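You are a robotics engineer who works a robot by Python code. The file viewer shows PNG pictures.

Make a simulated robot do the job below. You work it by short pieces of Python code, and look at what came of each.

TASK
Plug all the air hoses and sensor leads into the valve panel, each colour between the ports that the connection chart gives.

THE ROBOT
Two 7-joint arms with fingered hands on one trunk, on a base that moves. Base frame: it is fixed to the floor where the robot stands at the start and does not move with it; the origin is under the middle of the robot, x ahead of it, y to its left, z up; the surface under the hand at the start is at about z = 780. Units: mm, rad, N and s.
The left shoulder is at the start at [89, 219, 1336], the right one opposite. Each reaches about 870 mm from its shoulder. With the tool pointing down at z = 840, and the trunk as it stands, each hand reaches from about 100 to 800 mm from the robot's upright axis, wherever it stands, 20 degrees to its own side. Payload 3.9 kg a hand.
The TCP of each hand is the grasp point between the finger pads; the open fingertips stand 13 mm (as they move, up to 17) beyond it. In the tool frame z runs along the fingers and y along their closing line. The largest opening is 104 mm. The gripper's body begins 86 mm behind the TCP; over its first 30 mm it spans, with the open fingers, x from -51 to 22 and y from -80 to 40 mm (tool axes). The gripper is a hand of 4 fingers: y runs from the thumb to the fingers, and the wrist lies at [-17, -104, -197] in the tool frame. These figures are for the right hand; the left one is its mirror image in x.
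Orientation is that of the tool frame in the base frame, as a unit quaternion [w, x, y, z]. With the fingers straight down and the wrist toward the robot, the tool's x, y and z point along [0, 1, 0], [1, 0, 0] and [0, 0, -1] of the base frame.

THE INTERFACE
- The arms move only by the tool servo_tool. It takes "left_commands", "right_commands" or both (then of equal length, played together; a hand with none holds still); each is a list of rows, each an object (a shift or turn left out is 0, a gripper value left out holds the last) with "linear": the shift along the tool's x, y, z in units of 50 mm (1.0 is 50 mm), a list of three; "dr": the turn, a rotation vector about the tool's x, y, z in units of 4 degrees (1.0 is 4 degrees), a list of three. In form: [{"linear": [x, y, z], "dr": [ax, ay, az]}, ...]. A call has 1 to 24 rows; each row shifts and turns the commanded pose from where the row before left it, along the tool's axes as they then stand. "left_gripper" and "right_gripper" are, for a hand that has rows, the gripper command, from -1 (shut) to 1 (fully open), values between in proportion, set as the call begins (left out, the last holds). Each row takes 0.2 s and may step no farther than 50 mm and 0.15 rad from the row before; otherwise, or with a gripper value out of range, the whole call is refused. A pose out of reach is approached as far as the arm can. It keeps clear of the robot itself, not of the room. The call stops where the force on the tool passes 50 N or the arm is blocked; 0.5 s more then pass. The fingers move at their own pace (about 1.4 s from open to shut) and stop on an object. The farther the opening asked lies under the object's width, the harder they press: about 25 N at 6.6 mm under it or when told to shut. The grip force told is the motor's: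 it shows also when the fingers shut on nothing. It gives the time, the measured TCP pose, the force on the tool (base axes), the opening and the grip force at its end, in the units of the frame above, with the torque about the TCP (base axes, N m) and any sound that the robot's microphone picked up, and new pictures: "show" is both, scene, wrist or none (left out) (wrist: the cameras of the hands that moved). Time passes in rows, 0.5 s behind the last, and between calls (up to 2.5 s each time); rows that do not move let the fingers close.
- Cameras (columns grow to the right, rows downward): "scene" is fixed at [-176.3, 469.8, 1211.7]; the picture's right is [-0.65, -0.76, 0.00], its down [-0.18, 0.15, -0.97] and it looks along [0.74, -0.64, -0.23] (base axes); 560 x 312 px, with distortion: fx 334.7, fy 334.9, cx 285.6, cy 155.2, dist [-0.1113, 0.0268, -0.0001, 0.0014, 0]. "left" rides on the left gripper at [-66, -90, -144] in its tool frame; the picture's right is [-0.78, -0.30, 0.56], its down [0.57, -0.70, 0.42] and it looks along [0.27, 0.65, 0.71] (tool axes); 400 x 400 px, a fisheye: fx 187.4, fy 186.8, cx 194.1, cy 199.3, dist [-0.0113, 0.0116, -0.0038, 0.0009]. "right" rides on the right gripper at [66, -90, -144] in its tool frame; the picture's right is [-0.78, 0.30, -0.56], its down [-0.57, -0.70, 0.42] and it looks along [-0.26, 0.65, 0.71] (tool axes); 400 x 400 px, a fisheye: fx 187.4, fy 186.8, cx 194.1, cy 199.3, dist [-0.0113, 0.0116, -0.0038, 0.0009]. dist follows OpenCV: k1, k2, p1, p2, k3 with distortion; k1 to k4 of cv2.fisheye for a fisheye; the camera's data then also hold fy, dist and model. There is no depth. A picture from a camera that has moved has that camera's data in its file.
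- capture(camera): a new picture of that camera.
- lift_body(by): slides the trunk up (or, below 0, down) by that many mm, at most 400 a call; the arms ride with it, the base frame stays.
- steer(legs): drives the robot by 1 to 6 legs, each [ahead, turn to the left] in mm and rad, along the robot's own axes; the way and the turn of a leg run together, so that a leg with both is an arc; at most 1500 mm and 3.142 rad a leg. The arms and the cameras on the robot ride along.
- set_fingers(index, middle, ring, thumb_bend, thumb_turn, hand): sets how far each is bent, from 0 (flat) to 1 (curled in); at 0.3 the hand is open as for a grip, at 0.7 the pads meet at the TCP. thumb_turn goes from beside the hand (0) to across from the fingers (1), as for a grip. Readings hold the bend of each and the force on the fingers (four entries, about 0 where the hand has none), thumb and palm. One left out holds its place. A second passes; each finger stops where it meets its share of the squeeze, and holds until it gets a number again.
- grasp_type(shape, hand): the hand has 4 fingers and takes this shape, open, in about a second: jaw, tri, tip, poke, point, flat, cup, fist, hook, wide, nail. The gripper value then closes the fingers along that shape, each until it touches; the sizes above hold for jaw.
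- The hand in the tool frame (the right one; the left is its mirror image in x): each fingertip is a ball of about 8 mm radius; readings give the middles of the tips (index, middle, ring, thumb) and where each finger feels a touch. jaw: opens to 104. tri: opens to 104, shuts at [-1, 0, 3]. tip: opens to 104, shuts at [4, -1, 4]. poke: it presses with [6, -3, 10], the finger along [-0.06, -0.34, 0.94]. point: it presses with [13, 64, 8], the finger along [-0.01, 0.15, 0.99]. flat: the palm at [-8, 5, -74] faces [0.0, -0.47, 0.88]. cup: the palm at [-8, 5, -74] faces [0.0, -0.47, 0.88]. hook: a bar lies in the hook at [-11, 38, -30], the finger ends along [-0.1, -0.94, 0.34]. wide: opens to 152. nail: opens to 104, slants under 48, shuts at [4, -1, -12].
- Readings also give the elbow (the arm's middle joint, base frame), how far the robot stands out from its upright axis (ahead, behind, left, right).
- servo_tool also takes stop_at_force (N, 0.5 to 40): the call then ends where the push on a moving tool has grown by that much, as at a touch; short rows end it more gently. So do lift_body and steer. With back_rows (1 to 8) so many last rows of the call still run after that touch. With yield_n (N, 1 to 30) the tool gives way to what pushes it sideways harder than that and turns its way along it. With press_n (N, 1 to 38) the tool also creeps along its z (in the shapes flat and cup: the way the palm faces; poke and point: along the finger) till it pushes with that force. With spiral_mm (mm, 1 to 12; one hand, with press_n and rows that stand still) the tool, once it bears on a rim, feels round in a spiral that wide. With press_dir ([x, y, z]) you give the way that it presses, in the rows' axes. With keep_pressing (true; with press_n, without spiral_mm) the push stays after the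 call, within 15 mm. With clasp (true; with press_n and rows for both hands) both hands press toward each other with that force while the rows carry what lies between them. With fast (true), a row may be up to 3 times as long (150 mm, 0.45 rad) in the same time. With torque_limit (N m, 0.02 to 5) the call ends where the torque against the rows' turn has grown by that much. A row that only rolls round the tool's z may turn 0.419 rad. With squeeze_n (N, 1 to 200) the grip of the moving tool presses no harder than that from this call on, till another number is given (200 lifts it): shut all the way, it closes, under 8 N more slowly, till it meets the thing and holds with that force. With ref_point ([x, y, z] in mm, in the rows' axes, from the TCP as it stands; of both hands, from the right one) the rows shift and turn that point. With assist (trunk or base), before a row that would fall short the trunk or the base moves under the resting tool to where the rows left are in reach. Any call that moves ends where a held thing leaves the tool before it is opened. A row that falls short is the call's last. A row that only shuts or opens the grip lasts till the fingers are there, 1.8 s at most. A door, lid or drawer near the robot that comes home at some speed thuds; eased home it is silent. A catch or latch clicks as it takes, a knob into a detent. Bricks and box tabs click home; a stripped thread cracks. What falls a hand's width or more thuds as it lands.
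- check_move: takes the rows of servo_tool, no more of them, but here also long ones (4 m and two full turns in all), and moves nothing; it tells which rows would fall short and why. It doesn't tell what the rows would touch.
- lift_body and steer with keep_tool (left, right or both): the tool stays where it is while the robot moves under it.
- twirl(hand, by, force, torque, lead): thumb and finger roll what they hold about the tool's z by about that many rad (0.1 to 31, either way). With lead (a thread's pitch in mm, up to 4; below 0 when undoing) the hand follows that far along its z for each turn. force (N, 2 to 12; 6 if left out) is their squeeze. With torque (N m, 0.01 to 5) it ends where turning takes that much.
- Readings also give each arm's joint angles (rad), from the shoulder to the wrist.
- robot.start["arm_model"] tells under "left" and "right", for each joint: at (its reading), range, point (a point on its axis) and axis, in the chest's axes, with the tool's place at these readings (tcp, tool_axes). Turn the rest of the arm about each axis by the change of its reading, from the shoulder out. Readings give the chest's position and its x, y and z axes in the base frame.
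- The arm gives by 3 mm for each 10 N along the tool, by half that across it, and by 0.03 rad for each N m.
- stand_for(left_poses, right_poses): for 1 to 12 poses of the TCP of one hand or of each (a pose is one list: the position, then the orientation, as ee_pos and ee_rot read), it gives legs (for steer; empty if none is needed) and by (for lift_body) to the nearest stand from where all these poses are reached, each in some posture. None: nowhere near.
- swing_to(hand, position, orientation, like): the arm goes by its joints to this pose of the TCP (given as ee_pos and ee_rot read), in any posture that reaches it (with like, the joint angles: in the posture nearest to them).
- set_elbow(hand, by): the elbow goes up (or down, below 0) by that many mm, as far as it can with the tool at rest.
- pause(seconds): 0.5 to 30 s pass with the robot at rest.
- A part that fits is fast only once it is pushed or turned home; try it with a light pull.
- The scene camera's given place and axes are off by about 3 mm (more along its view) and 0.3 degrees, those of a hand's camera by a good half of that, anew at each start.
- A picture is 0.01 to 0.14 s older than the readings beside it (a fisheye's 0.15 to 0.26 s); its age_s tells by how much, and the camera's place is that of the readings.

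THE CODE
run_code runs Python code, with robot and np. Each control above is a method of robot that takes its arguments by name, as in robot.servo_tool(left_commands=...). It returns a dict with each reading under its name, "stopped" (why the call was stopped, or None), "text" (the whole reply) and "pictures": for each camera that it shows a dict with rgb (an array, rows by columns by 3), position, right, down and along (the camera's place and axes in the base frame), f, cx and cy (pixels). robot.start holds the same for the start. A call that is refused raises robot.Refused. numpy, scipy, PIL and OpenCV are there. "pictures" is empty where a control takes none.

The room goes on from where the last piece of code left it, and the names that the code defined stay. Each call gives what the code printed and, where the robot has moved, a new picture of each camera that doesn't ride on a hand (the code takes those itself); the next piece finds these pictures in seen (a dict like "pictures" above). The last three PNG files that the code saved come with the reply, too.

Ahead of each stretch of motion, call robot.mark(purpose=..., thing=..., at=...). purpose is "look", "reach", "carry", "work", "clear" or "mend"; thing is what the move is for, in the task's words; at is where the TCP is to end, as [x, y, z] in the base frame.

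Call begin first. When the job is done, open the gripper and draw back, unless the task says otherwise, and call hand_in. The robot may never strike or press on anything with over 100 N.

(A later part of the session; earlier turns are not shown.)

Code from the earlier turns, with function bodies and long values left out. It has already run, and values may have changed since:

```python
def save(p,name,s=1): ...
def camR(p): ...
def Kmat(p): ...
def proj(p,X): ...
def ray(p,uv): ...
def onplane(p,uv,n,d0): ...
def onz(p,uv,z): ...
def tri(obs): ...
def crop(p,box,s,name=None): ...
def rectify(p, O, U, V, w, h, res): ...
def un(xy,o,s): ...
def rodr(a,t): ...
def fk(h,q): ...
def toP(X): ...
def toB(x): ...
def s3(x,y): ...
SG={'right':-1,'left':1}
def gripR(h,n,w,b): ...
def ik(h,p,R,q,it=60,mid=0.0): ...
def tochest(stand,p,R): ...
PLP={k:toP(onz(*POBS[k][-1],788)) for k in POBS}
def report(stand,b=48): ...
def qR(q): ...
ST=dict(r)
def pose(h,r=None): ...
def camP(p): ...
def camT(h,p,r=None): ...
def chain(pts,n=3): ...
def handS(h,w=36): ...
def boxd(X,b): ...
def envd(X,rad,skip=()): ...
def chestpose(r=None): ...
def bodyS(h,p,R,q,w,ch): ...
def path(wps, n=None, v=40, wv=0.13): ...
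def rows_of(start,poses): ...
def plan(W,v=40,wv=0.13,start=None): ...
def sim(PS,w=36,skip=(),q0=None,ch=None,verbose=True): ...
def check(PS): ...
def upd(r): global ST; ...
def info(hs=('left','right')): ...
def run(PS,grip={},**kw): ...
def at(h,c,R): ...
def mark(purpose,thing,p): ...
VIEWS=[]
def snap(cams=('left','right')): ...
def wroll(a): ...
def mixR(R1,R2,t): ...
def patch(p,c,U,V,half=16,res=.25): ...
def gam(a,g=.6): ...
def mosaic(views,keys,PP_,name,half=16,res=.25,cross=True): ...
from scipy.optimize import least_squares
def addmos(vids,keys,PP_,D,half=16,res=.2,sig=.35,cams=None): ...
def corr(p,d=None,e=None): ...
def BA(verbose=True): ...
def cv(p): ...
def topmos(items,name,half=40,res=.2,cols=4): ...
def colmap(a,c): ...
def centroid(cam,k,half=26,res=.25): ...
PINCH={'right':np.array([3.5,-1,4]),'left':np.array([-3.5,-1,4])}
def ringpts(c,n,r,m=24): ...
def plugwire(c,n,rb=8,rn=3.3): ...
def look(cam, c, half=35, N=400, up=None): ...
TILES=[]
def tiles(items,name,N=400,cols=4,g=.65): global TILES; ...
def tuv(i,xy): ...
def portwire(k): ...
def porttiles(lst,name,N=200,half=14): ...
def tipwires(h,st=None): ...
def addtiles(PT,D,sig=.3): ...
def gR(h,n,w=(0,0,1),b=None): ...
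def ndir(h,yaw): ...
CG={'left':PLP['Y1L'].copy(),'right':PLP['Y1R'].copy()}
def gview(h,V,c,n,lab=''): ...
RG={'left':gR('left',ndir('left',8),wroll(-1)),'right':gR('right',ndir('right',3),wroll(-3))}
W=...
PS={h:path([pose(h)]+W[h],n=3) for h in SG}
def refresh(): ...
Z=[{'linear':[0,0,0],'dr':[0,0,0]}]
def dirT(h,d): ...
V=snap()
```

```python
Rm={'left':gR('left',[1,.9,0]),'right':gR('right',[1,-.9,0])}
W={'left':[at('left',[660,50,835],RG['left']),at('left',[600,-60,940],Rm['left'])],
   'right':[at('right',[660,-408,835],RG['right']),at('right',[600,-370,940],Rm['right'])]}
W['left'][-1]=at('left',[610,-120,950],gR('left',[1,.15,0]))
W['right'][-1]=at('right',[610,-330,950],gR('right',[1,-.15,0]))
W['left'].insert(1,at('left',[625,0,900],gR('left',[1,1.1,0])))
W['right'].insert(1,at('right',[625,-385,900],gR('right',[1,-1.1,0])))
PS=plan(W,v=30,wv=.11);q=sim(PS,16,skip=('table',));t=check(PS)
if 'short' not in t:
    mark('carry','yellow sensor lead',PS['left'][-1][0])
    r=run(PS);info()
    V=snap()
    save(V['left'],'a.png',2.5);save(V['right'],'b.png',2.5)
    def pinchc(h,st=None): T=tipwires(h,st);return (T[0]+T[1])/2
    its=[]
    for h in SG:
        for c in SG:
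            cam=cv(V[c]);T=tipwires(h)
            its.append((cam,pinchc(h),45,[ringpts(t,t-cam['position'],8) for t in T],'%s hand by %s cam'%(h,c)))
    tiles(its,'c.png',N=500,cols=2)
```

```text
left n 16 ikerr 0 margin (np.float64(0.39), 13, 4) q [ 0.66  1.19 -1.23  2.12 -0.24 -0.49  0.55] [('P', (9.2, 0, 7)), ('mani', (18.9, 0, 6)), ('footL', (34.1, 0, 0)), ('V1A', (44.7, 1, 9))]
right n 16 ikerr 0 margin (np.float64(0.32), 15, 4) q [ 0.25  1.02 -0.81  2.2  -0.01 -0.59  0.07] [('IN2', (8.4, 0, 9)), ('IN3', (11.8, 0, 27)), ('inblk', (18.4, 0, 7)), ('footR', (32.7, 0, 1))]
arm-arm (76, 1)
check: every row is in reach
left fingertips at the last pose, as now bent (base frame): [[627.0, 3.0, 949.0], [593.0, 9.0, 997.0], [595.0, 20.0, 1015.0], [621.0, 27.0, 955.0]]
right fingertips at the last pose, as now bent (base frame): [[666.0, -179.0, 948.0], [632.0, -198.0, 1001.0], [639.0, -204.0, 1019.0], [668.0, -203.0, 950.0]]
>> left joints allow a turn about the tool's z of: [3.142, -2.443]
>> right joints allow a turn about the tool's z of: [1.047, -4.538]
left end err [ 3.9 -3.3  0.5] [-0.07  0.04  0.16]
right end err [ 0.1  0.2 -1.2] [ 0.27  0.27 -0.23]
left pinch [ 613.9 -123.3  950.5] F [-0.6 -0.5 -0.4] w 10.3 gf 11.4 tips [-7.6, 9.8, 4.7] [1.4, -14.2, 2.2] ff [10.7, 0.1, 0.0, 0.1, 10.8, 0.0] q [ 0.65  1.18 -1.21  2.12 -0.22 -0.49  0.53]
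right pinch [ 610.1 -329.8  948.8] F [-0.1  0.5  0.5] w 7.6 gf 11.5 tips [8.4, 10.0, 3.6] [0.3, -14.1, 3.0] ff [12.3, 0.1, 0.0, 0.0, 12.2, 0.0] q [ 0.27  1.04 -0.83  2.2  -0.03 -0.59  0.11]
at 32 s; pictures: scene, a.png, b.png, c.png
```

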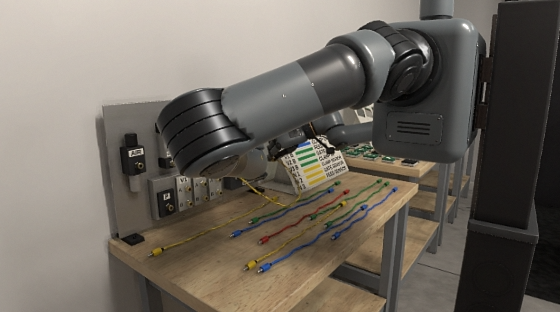

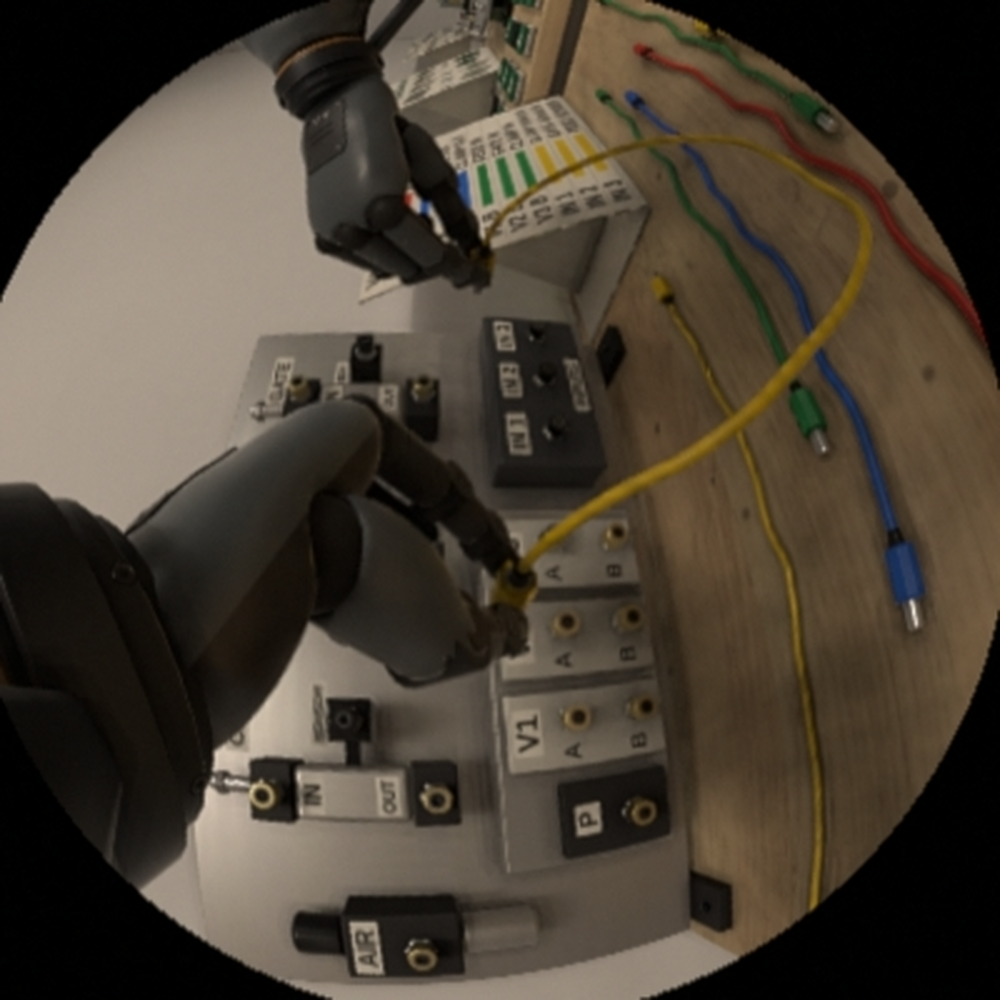

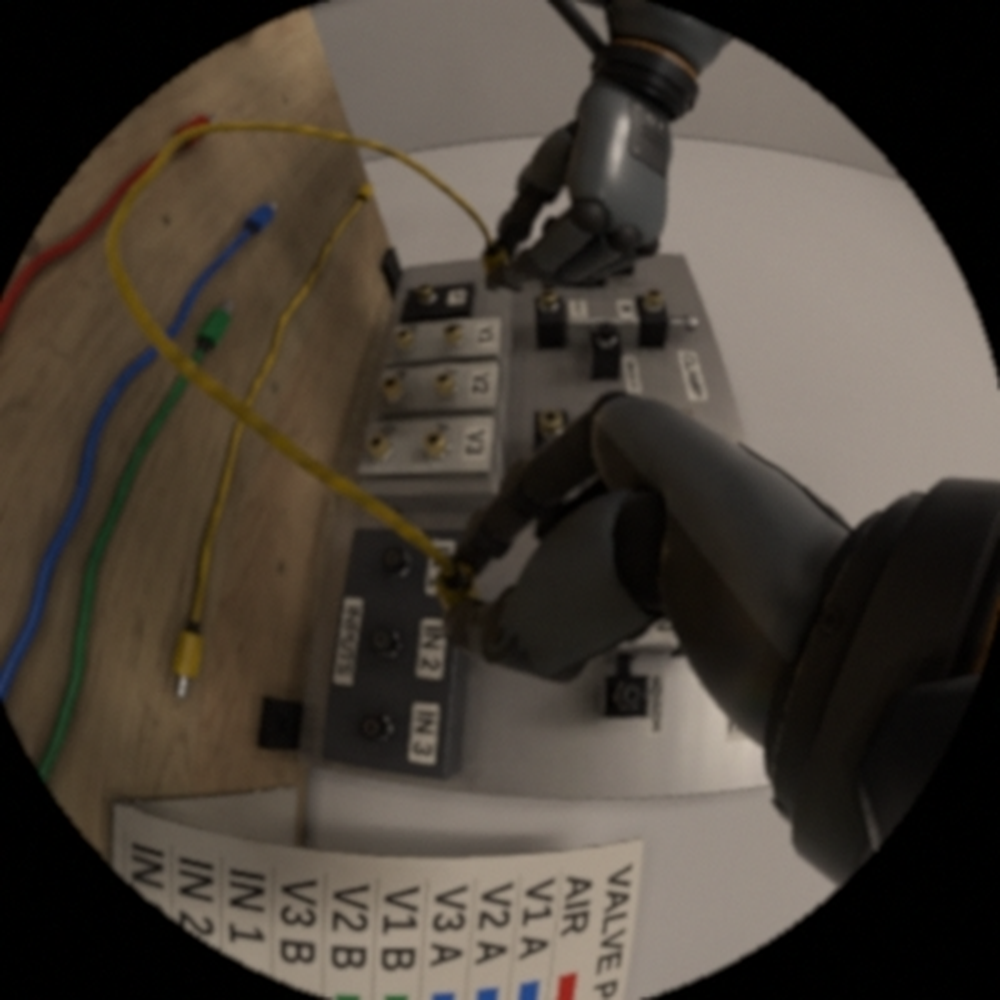

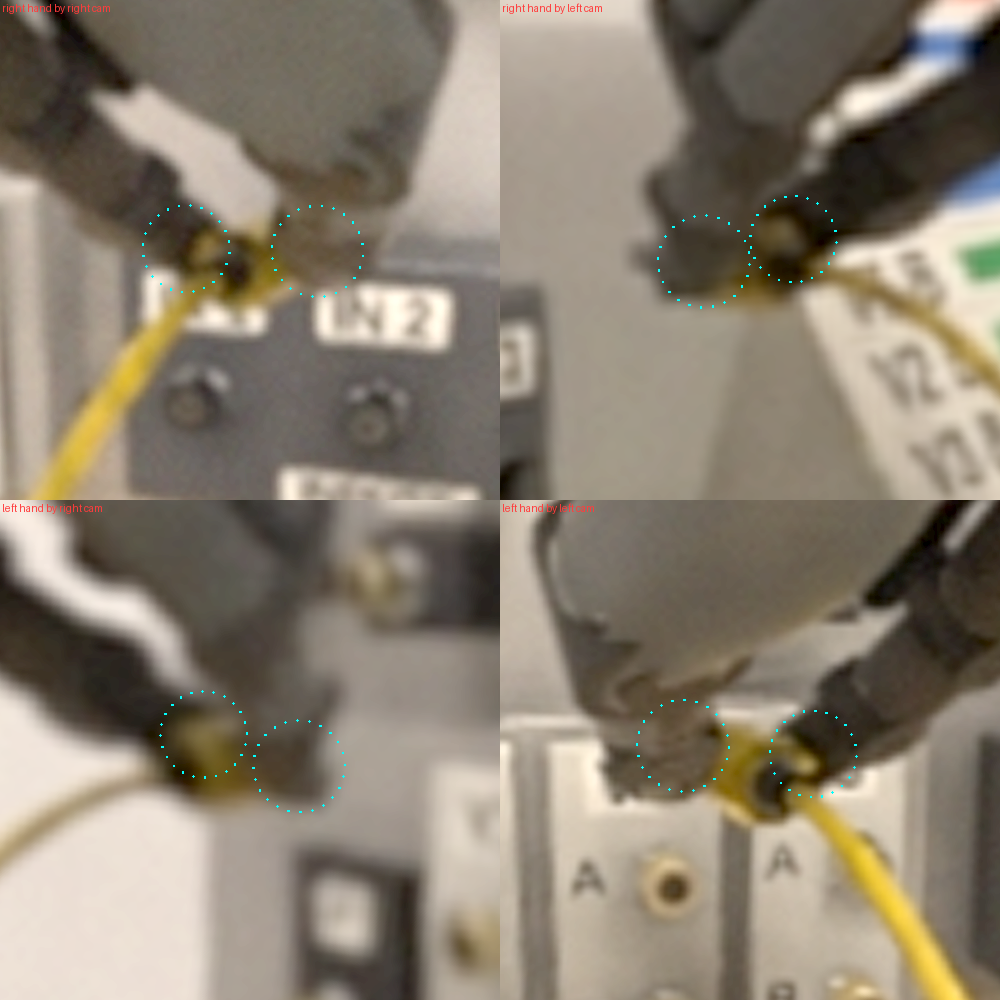

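```python
def snap(cams=('left','right'),n=4):
    o={}
    for c in cams:
        ps=[robot.capture(camera=c)['pictures'][c] for i in range(n)]
        p=camP(ps[-1]);p['cam']=c;p['id']=len(VIEWS)
        A=np.array([x['rgb'] for x in ps],float);p['sd']=A.std(0).mean();p['rgb']=A.mean(0).round().astype(np.uint8)
        if c!='scene': p['tool']=pose(c)
        p['st']=dict(ST);VIEWS.append(p);o[c]=p
    return o
V=snap(n=6);print([(V[h]['id'],V[h]['sd']) for h in V])
def plugwire(c,n,rb=7.5,rn=3.0):
    c=np.asarray(c,float);n=np.asarray(n,float)/np.linalg.norm(n)
    return [ringpts(c+12*n,n,rb),ringpts(c-12*n,n,rb),ringpts(c+25*n,n,rn,12),ringpts(c-19*n,n,3.5,12),np.array([c-45*n,c+25*n])]
NT={'left':RG['left'].T@np.array([0,1,0.]),'right':RG['right'].T@np.array([0,-1,0.])}
CT={h:RG[h].T@(CG[h]-np.array([677.1,59.8,789.3] if h=='left' else [677.9,-414.4,789.9]))+PINCH[h] for h in SG}
def held(h,st=None):
    p,R=pose(h,st);return p+R@CT[h],R@NT[h]
def showheld(V,hs=('left','right'),name='a.png',half=32,N=400):
    its=[]
    for wire in [0,1]:
      for h in hs:
        for c in V:
            cam=cv(V[c]);cc,n=held(h,V[c]['st'])
            its.append((cam,cc,half,plugwire(cc,n) if wire else [],'%s hand by %s cam'%(h,c)))
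    tiles(its,name,N=N,cols=len(its)//2,g=.6)
showheld(V)
for h in SG: print(held(h),np.round(tipwires(h),1))
```

```text
[(19, np.float64(1.2843426969252605)), (20, np.float64(4.933213526655992))]
(array([ 610.64216014, -329.85881034,  947.25731769]), array([ 0.97899813, -0.20369896, -0.00832997])) [[ 610.5 -318.   947.8]
 [ 607.9 -343.2  949.4]]
(array([ 615.09705425, -123.95926046,  948.83201281]), array([ 0.95788065,  0.28714574, -0.00346085])) [[ 615.6 -134.6  949.3]
 [ 612.1 -109.3  952.8]]
at 34 s; pictures: a.png
```

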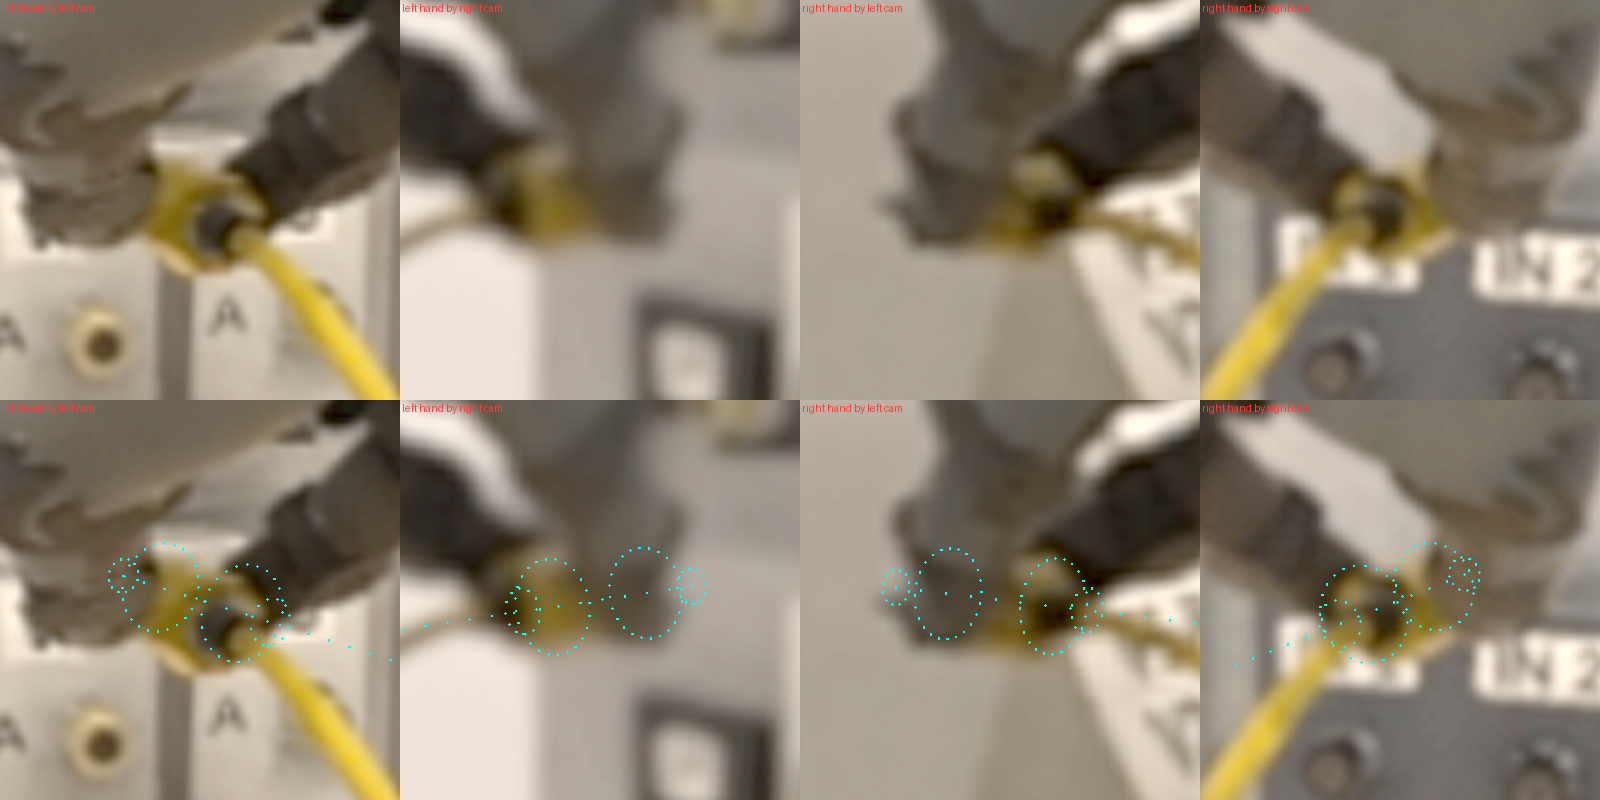

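```python
def bigheld(V,hs=('left','right'),name='a.png',wire=False,half=26,N=520,cams=None):
    its=[];lab=[]
    for h in hs:
        for c in (cams or [h]+[x for x in V if x!=h]):
            cam=cv(V[c]);cc,n=held(h,V[c]['st'])
            its.append((cam,cc+(6*n if c!=h else 0),half,plugwire(cc,n) if wire else [],'%s hand by %s cam'%(h,c)));lab.append((h,V[c]))
    tiles(its,name,N=N,cols=2 if len(its)!=3 else 3,g=.55)
    return list(TILES),lab
HT=bigheld(V)
```

```text
at 34 s; pictures: a.png
```

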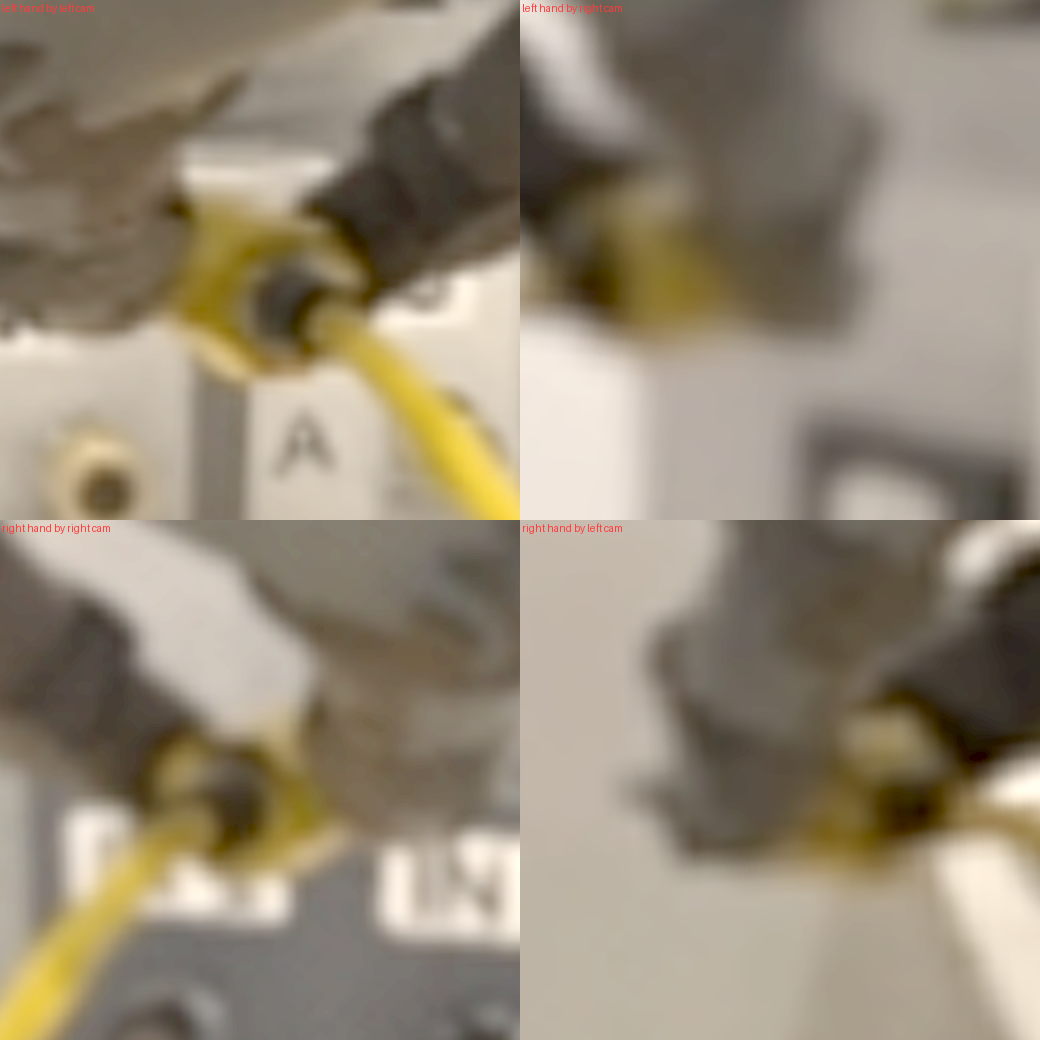

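```python
def yawv(a): return np.array([np.cos(np.radians(a)),np.sin(np.radians(a)),0])
W={'left':[at('left',[575,-215,1030],gR('left',yawv(-22)))],'right':[at('right',[575,-310,1060],gR('right',yawv(22)))]}
PS=plan(W,v=30,wv=.11);q=sim(PS,16);t=check(PS)
if 'short' not in t:
    mark('carry','yellow sensor lead',PS['left'][-1][0])
    r=run(PS);info()
    V=snap(n=6)
    save(V['left'],'b.png',2);save(V['right'],'c.png',2)
    HT=bigheld(V,half=32)
```

```text
left n 6 ikerr 0 margin (np.float64(0.31), 4, 4) q [ 1.21  1.27 -1.57  2.2   0.17 -0.08  0.28] [('FO', (92.7, 0, 0)), ('Fcyl', (105.1, 0, 0)), ('FI', (108.1, 0, 36)), ('mani', (108.9, 0, 0))]
right n 6 ikerr 0 margin (np.float64(0.1), 5, 4) q [ 1.49  1.64 -1.8   2.42  1.02  0.02 -0.47] [('GO', (94.6, 0, 0)), ('GS', (106.0, 0, 36)), ('Gcyl', (108.3, 0, 0)), ('GI', (108.3, 0, 36))]
arm-arm (44, 5)
check: every row is in reach
left fingertips at the last pose, as now bent (base frame): [[603.0, -95.0, 1029.0], [571.0, -72.0, 1082.0], [579.0, -66.0, 1099.0], [608.0, -70.0, 1032.0]]
right fingertips at the last pose, as now bent (base frame): [[621.0, -169.0, 1059.0], [601.0, -203.0, 1112.0], [611.0, -205.0, 1130.0], [636.0, -190.0, 1061.0]]
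>> left joints allow a turn about the tool's z of: [2.443, -1.92]
>> right joints allow a turn about the tool's z of: [0.0, 0.0]
left end err [-0.8  1.8 -0.3] [-0.15  0.04  0.27]
right end err [-1.3  0.  -0.6] [-0.4  -0.22 -0.08]
left pinch [ 574.2 -213.2 1029.7] F [ 0.7 -0.2 -0.1] w 9.2 gf 11.5 tips [-7.7, 11.6, 3.5] [0.3, -12.2, 1.9] ff [10.5, 0.1, 0.0, 0.0, 10.4, 0.1] q [ 1.2   1.29 -1.56  2.21  0.16 -0.08  0.28]
right pinch [ 573.8 -310.  1059.4] F [ 0.5 -0.1  0.6] w 6.7 gf 11.0 tips [8.4, 10.0, 3.6] [1.8, -14.6, 2.5] ff [11.9, 0.1, 0.0, 0.1, 11.6, 0.0] q [ 1.42  1.64 -1.71  2.43  1.04 -0.01 -0.5 ]
at 37 s; pictures: scene, b.png, c.png, a.png
```

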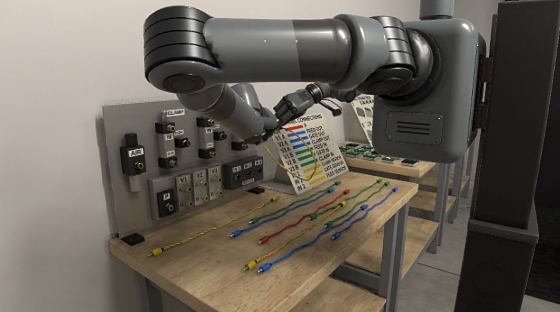

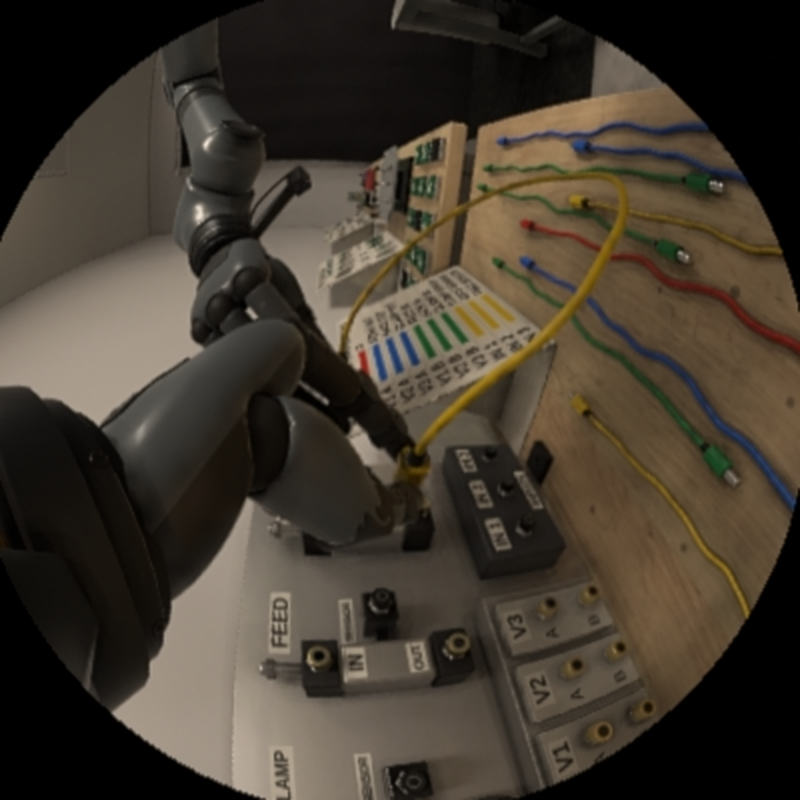

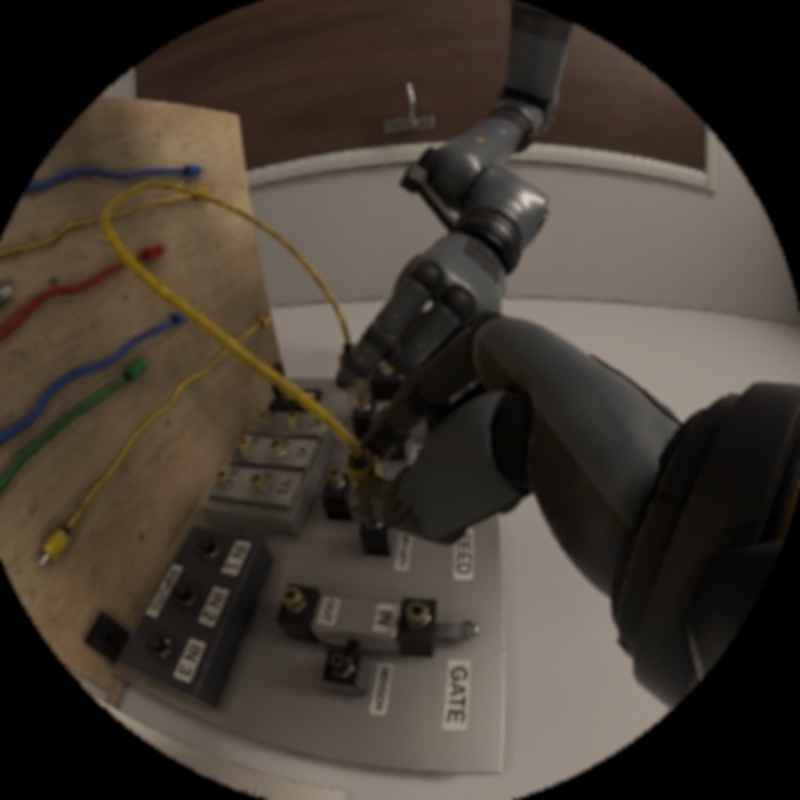

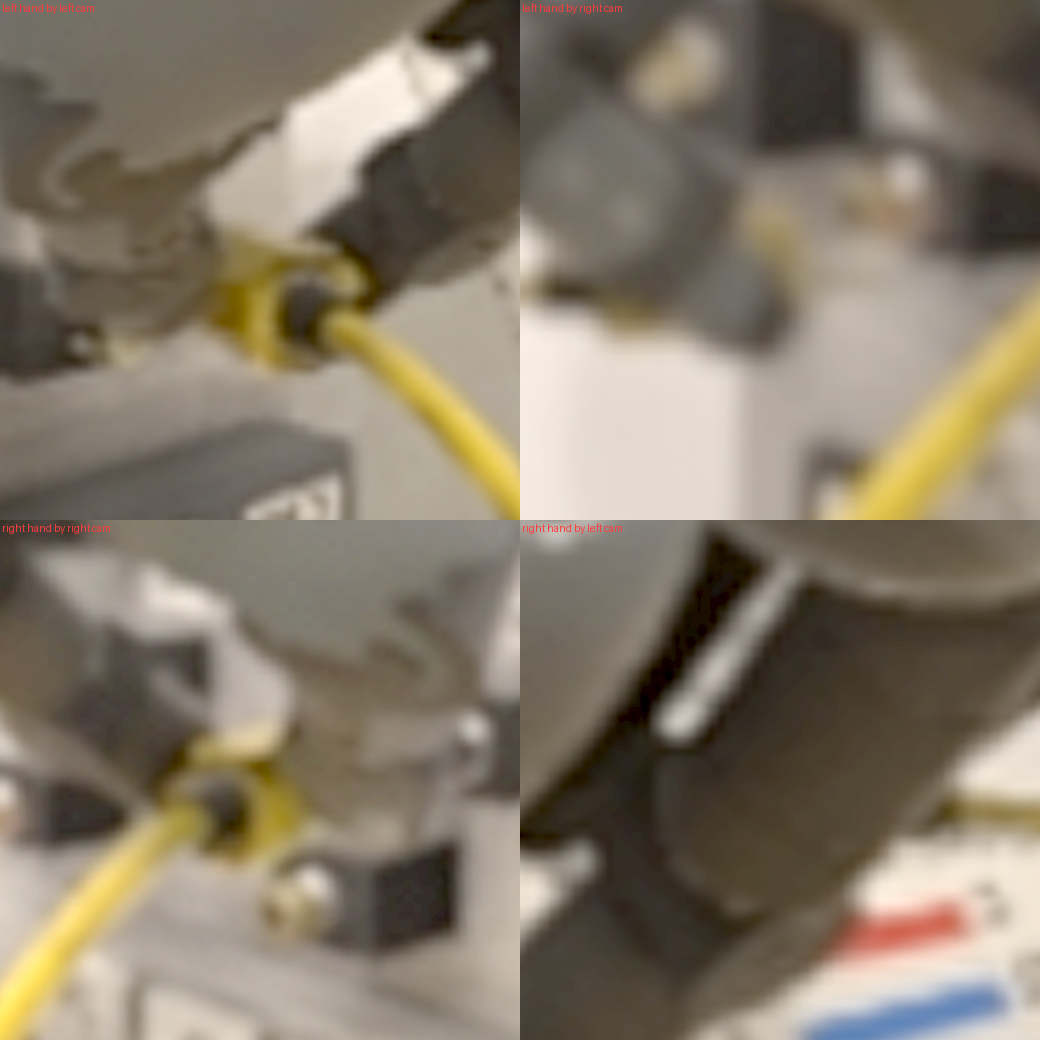

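```python
OFF={'tip':26,'front':12,'mid':0,'rear':-12,'boot':-15,'root':-19.5}
def marks(HT,D):
    T,lab=HT;o=[]
    for i,d in D.items():
        for k,xy in d.items(): o.append((lab[i][0],lab[i][1],k,T[i][2](np.array(xy[:2],float)-T[i][3]),xy[2] if len(xy)>2 else .5))
    return o
def fitheld(h,obs,tips=None,verbose=True):
    obs=[o for o in obs if o[0]==h]
    tips=np.mean([[o[1]['st'][h+'_fingertips'][i] for i in (0,3)] for o in obs],0) if tips is None else tips
    mid=tips.mean(0);pl=tips[0]-tips[1];pl/=np.linalg.norm(pl)
    n0=NT[h].copy();a=np.cross(n0,[0,1,0]);a/=np.linalg.norm(a);b=np.cross(a,n0)
    def g(x):
        n=n0+x[3]*a+x[4]*b;return x[:3],n/np.linalg.norm(n)
    def f(x):
        c,n=g(x);res=[]
        for _,v,k,uv,s in obs:
            p,R=pose(h,v['st']);cam=corr(v)
            s2=s if v['cam']==h else np.hypot(s,.6)
            res+=list((proj(cam,p+R@(c+OFF[k]*n))[0]-uv)/s2)
        d=c-mid;res+=[d@pl/1.0,n@pl/.12,d@n/2.5,d@np.cross(n,pl)/3]
        return res
    s=least_squares(f,np.r_[CT[h],0,0]);c,n=g(s.x)
    J=s.jac;C=np.linalg.inv(J.T@J);Jt=np.c_[np.eye(3),26*a,26*b];Ct=Jt@C@Jt.T
    CT[h]=c;NT[h]=n
    Rn=gR(h,[1,0,0])
    if verbose: print(h,'c-pinch (fwd,left,up)',(Rn@(c-PINCH[h])).round(1),'n',(Rn@n).round(3),'tip',(Rn@(c+26*n-PINCH[h])).round(1),'sd',np.sqrt(np.diag(Rn@Ct@Rn.T)).round(1),'res',np.round(s.fun,1))
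Vold={'left':VIEWS[19],'right':VIEWS[20]}
mk=marks(HT,{0:dict(rear=(299,308),root=(335,325),front=(212,274,1.)),1:dict(tip=(885,256,1.),front=(782,252,1.)),2:dict(rear=(228,806),root=(192,820),front=(300,783,1.))})
HT0=bigheld(Vold,name='x.png')
mk+=marks(HT0,{0:dict(rear=(288,305),root=(325,322),front=(195,255,1.)),2:dict(rear=(230,803),root=(192,822),front=(310,765,1.)),3:dict(tip=(628,787,.6),boot=(905,805,.6))})
for h in SG: fitheld(h,mk)
HT=bigheld(V,half=32,wire=True,name='a.png');HT0=bigheld(Vold,half=32,wire=True,name='b.png')
PT=porttiles([(19,k) for k in ['AIR','P','CI','CO','CS','V1A','V1B','V2A','V2B','V3B','IN1','IN2','IN3','GO','GS','GI']]+[(20,k) for k in ['IN1','IN2','IN3','GS','V3A','V3B','V2A','FO']]+[(V['left']['id'],k) for k in ['FI','FO','FS','CS','V3A','V2A','IN1','IN2']]+[(V['right']['id'],k) for k in ['GI','GO','GS','FO','IN2','IN3','V3A','V3B']],'c.png')
print(V['left']['id'],V['right']['id'])
```

```text
right c-pinch (fwd,left,up) [ 2.6 -0.3 -2.9] n [ 0.999  0.009 -0.042] tip [28.6 -0.1 -4. ] sd [0.9 0.9 0.9] res [ 0.4  0.2  0.9  2.2  1.3  0.7 -1.3 -1.9 -0.2 -1.2 -0.7  0.6 -0.1  0.2  0.  -1.4  0.7 -0.1  1.5 -0.8]
left c-pinch (fwd,left,up) [-3.1  2.5 -3.2] n [1.    0.001 0.009] tip [22.9  2.5 -2.9] sd [0.9 1.  0.8] res [-1.4  1.7 -1.9  3.2 -1.6  0.2 -0.2  1.3 -0.9  0.7  1.5 -2.7  1.9 -2.9  0.6 -0.4 -1.9 -0.2 -1.2  1.4]
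21 22
at 37 s; pictures: a.png, b.png, c.png
```

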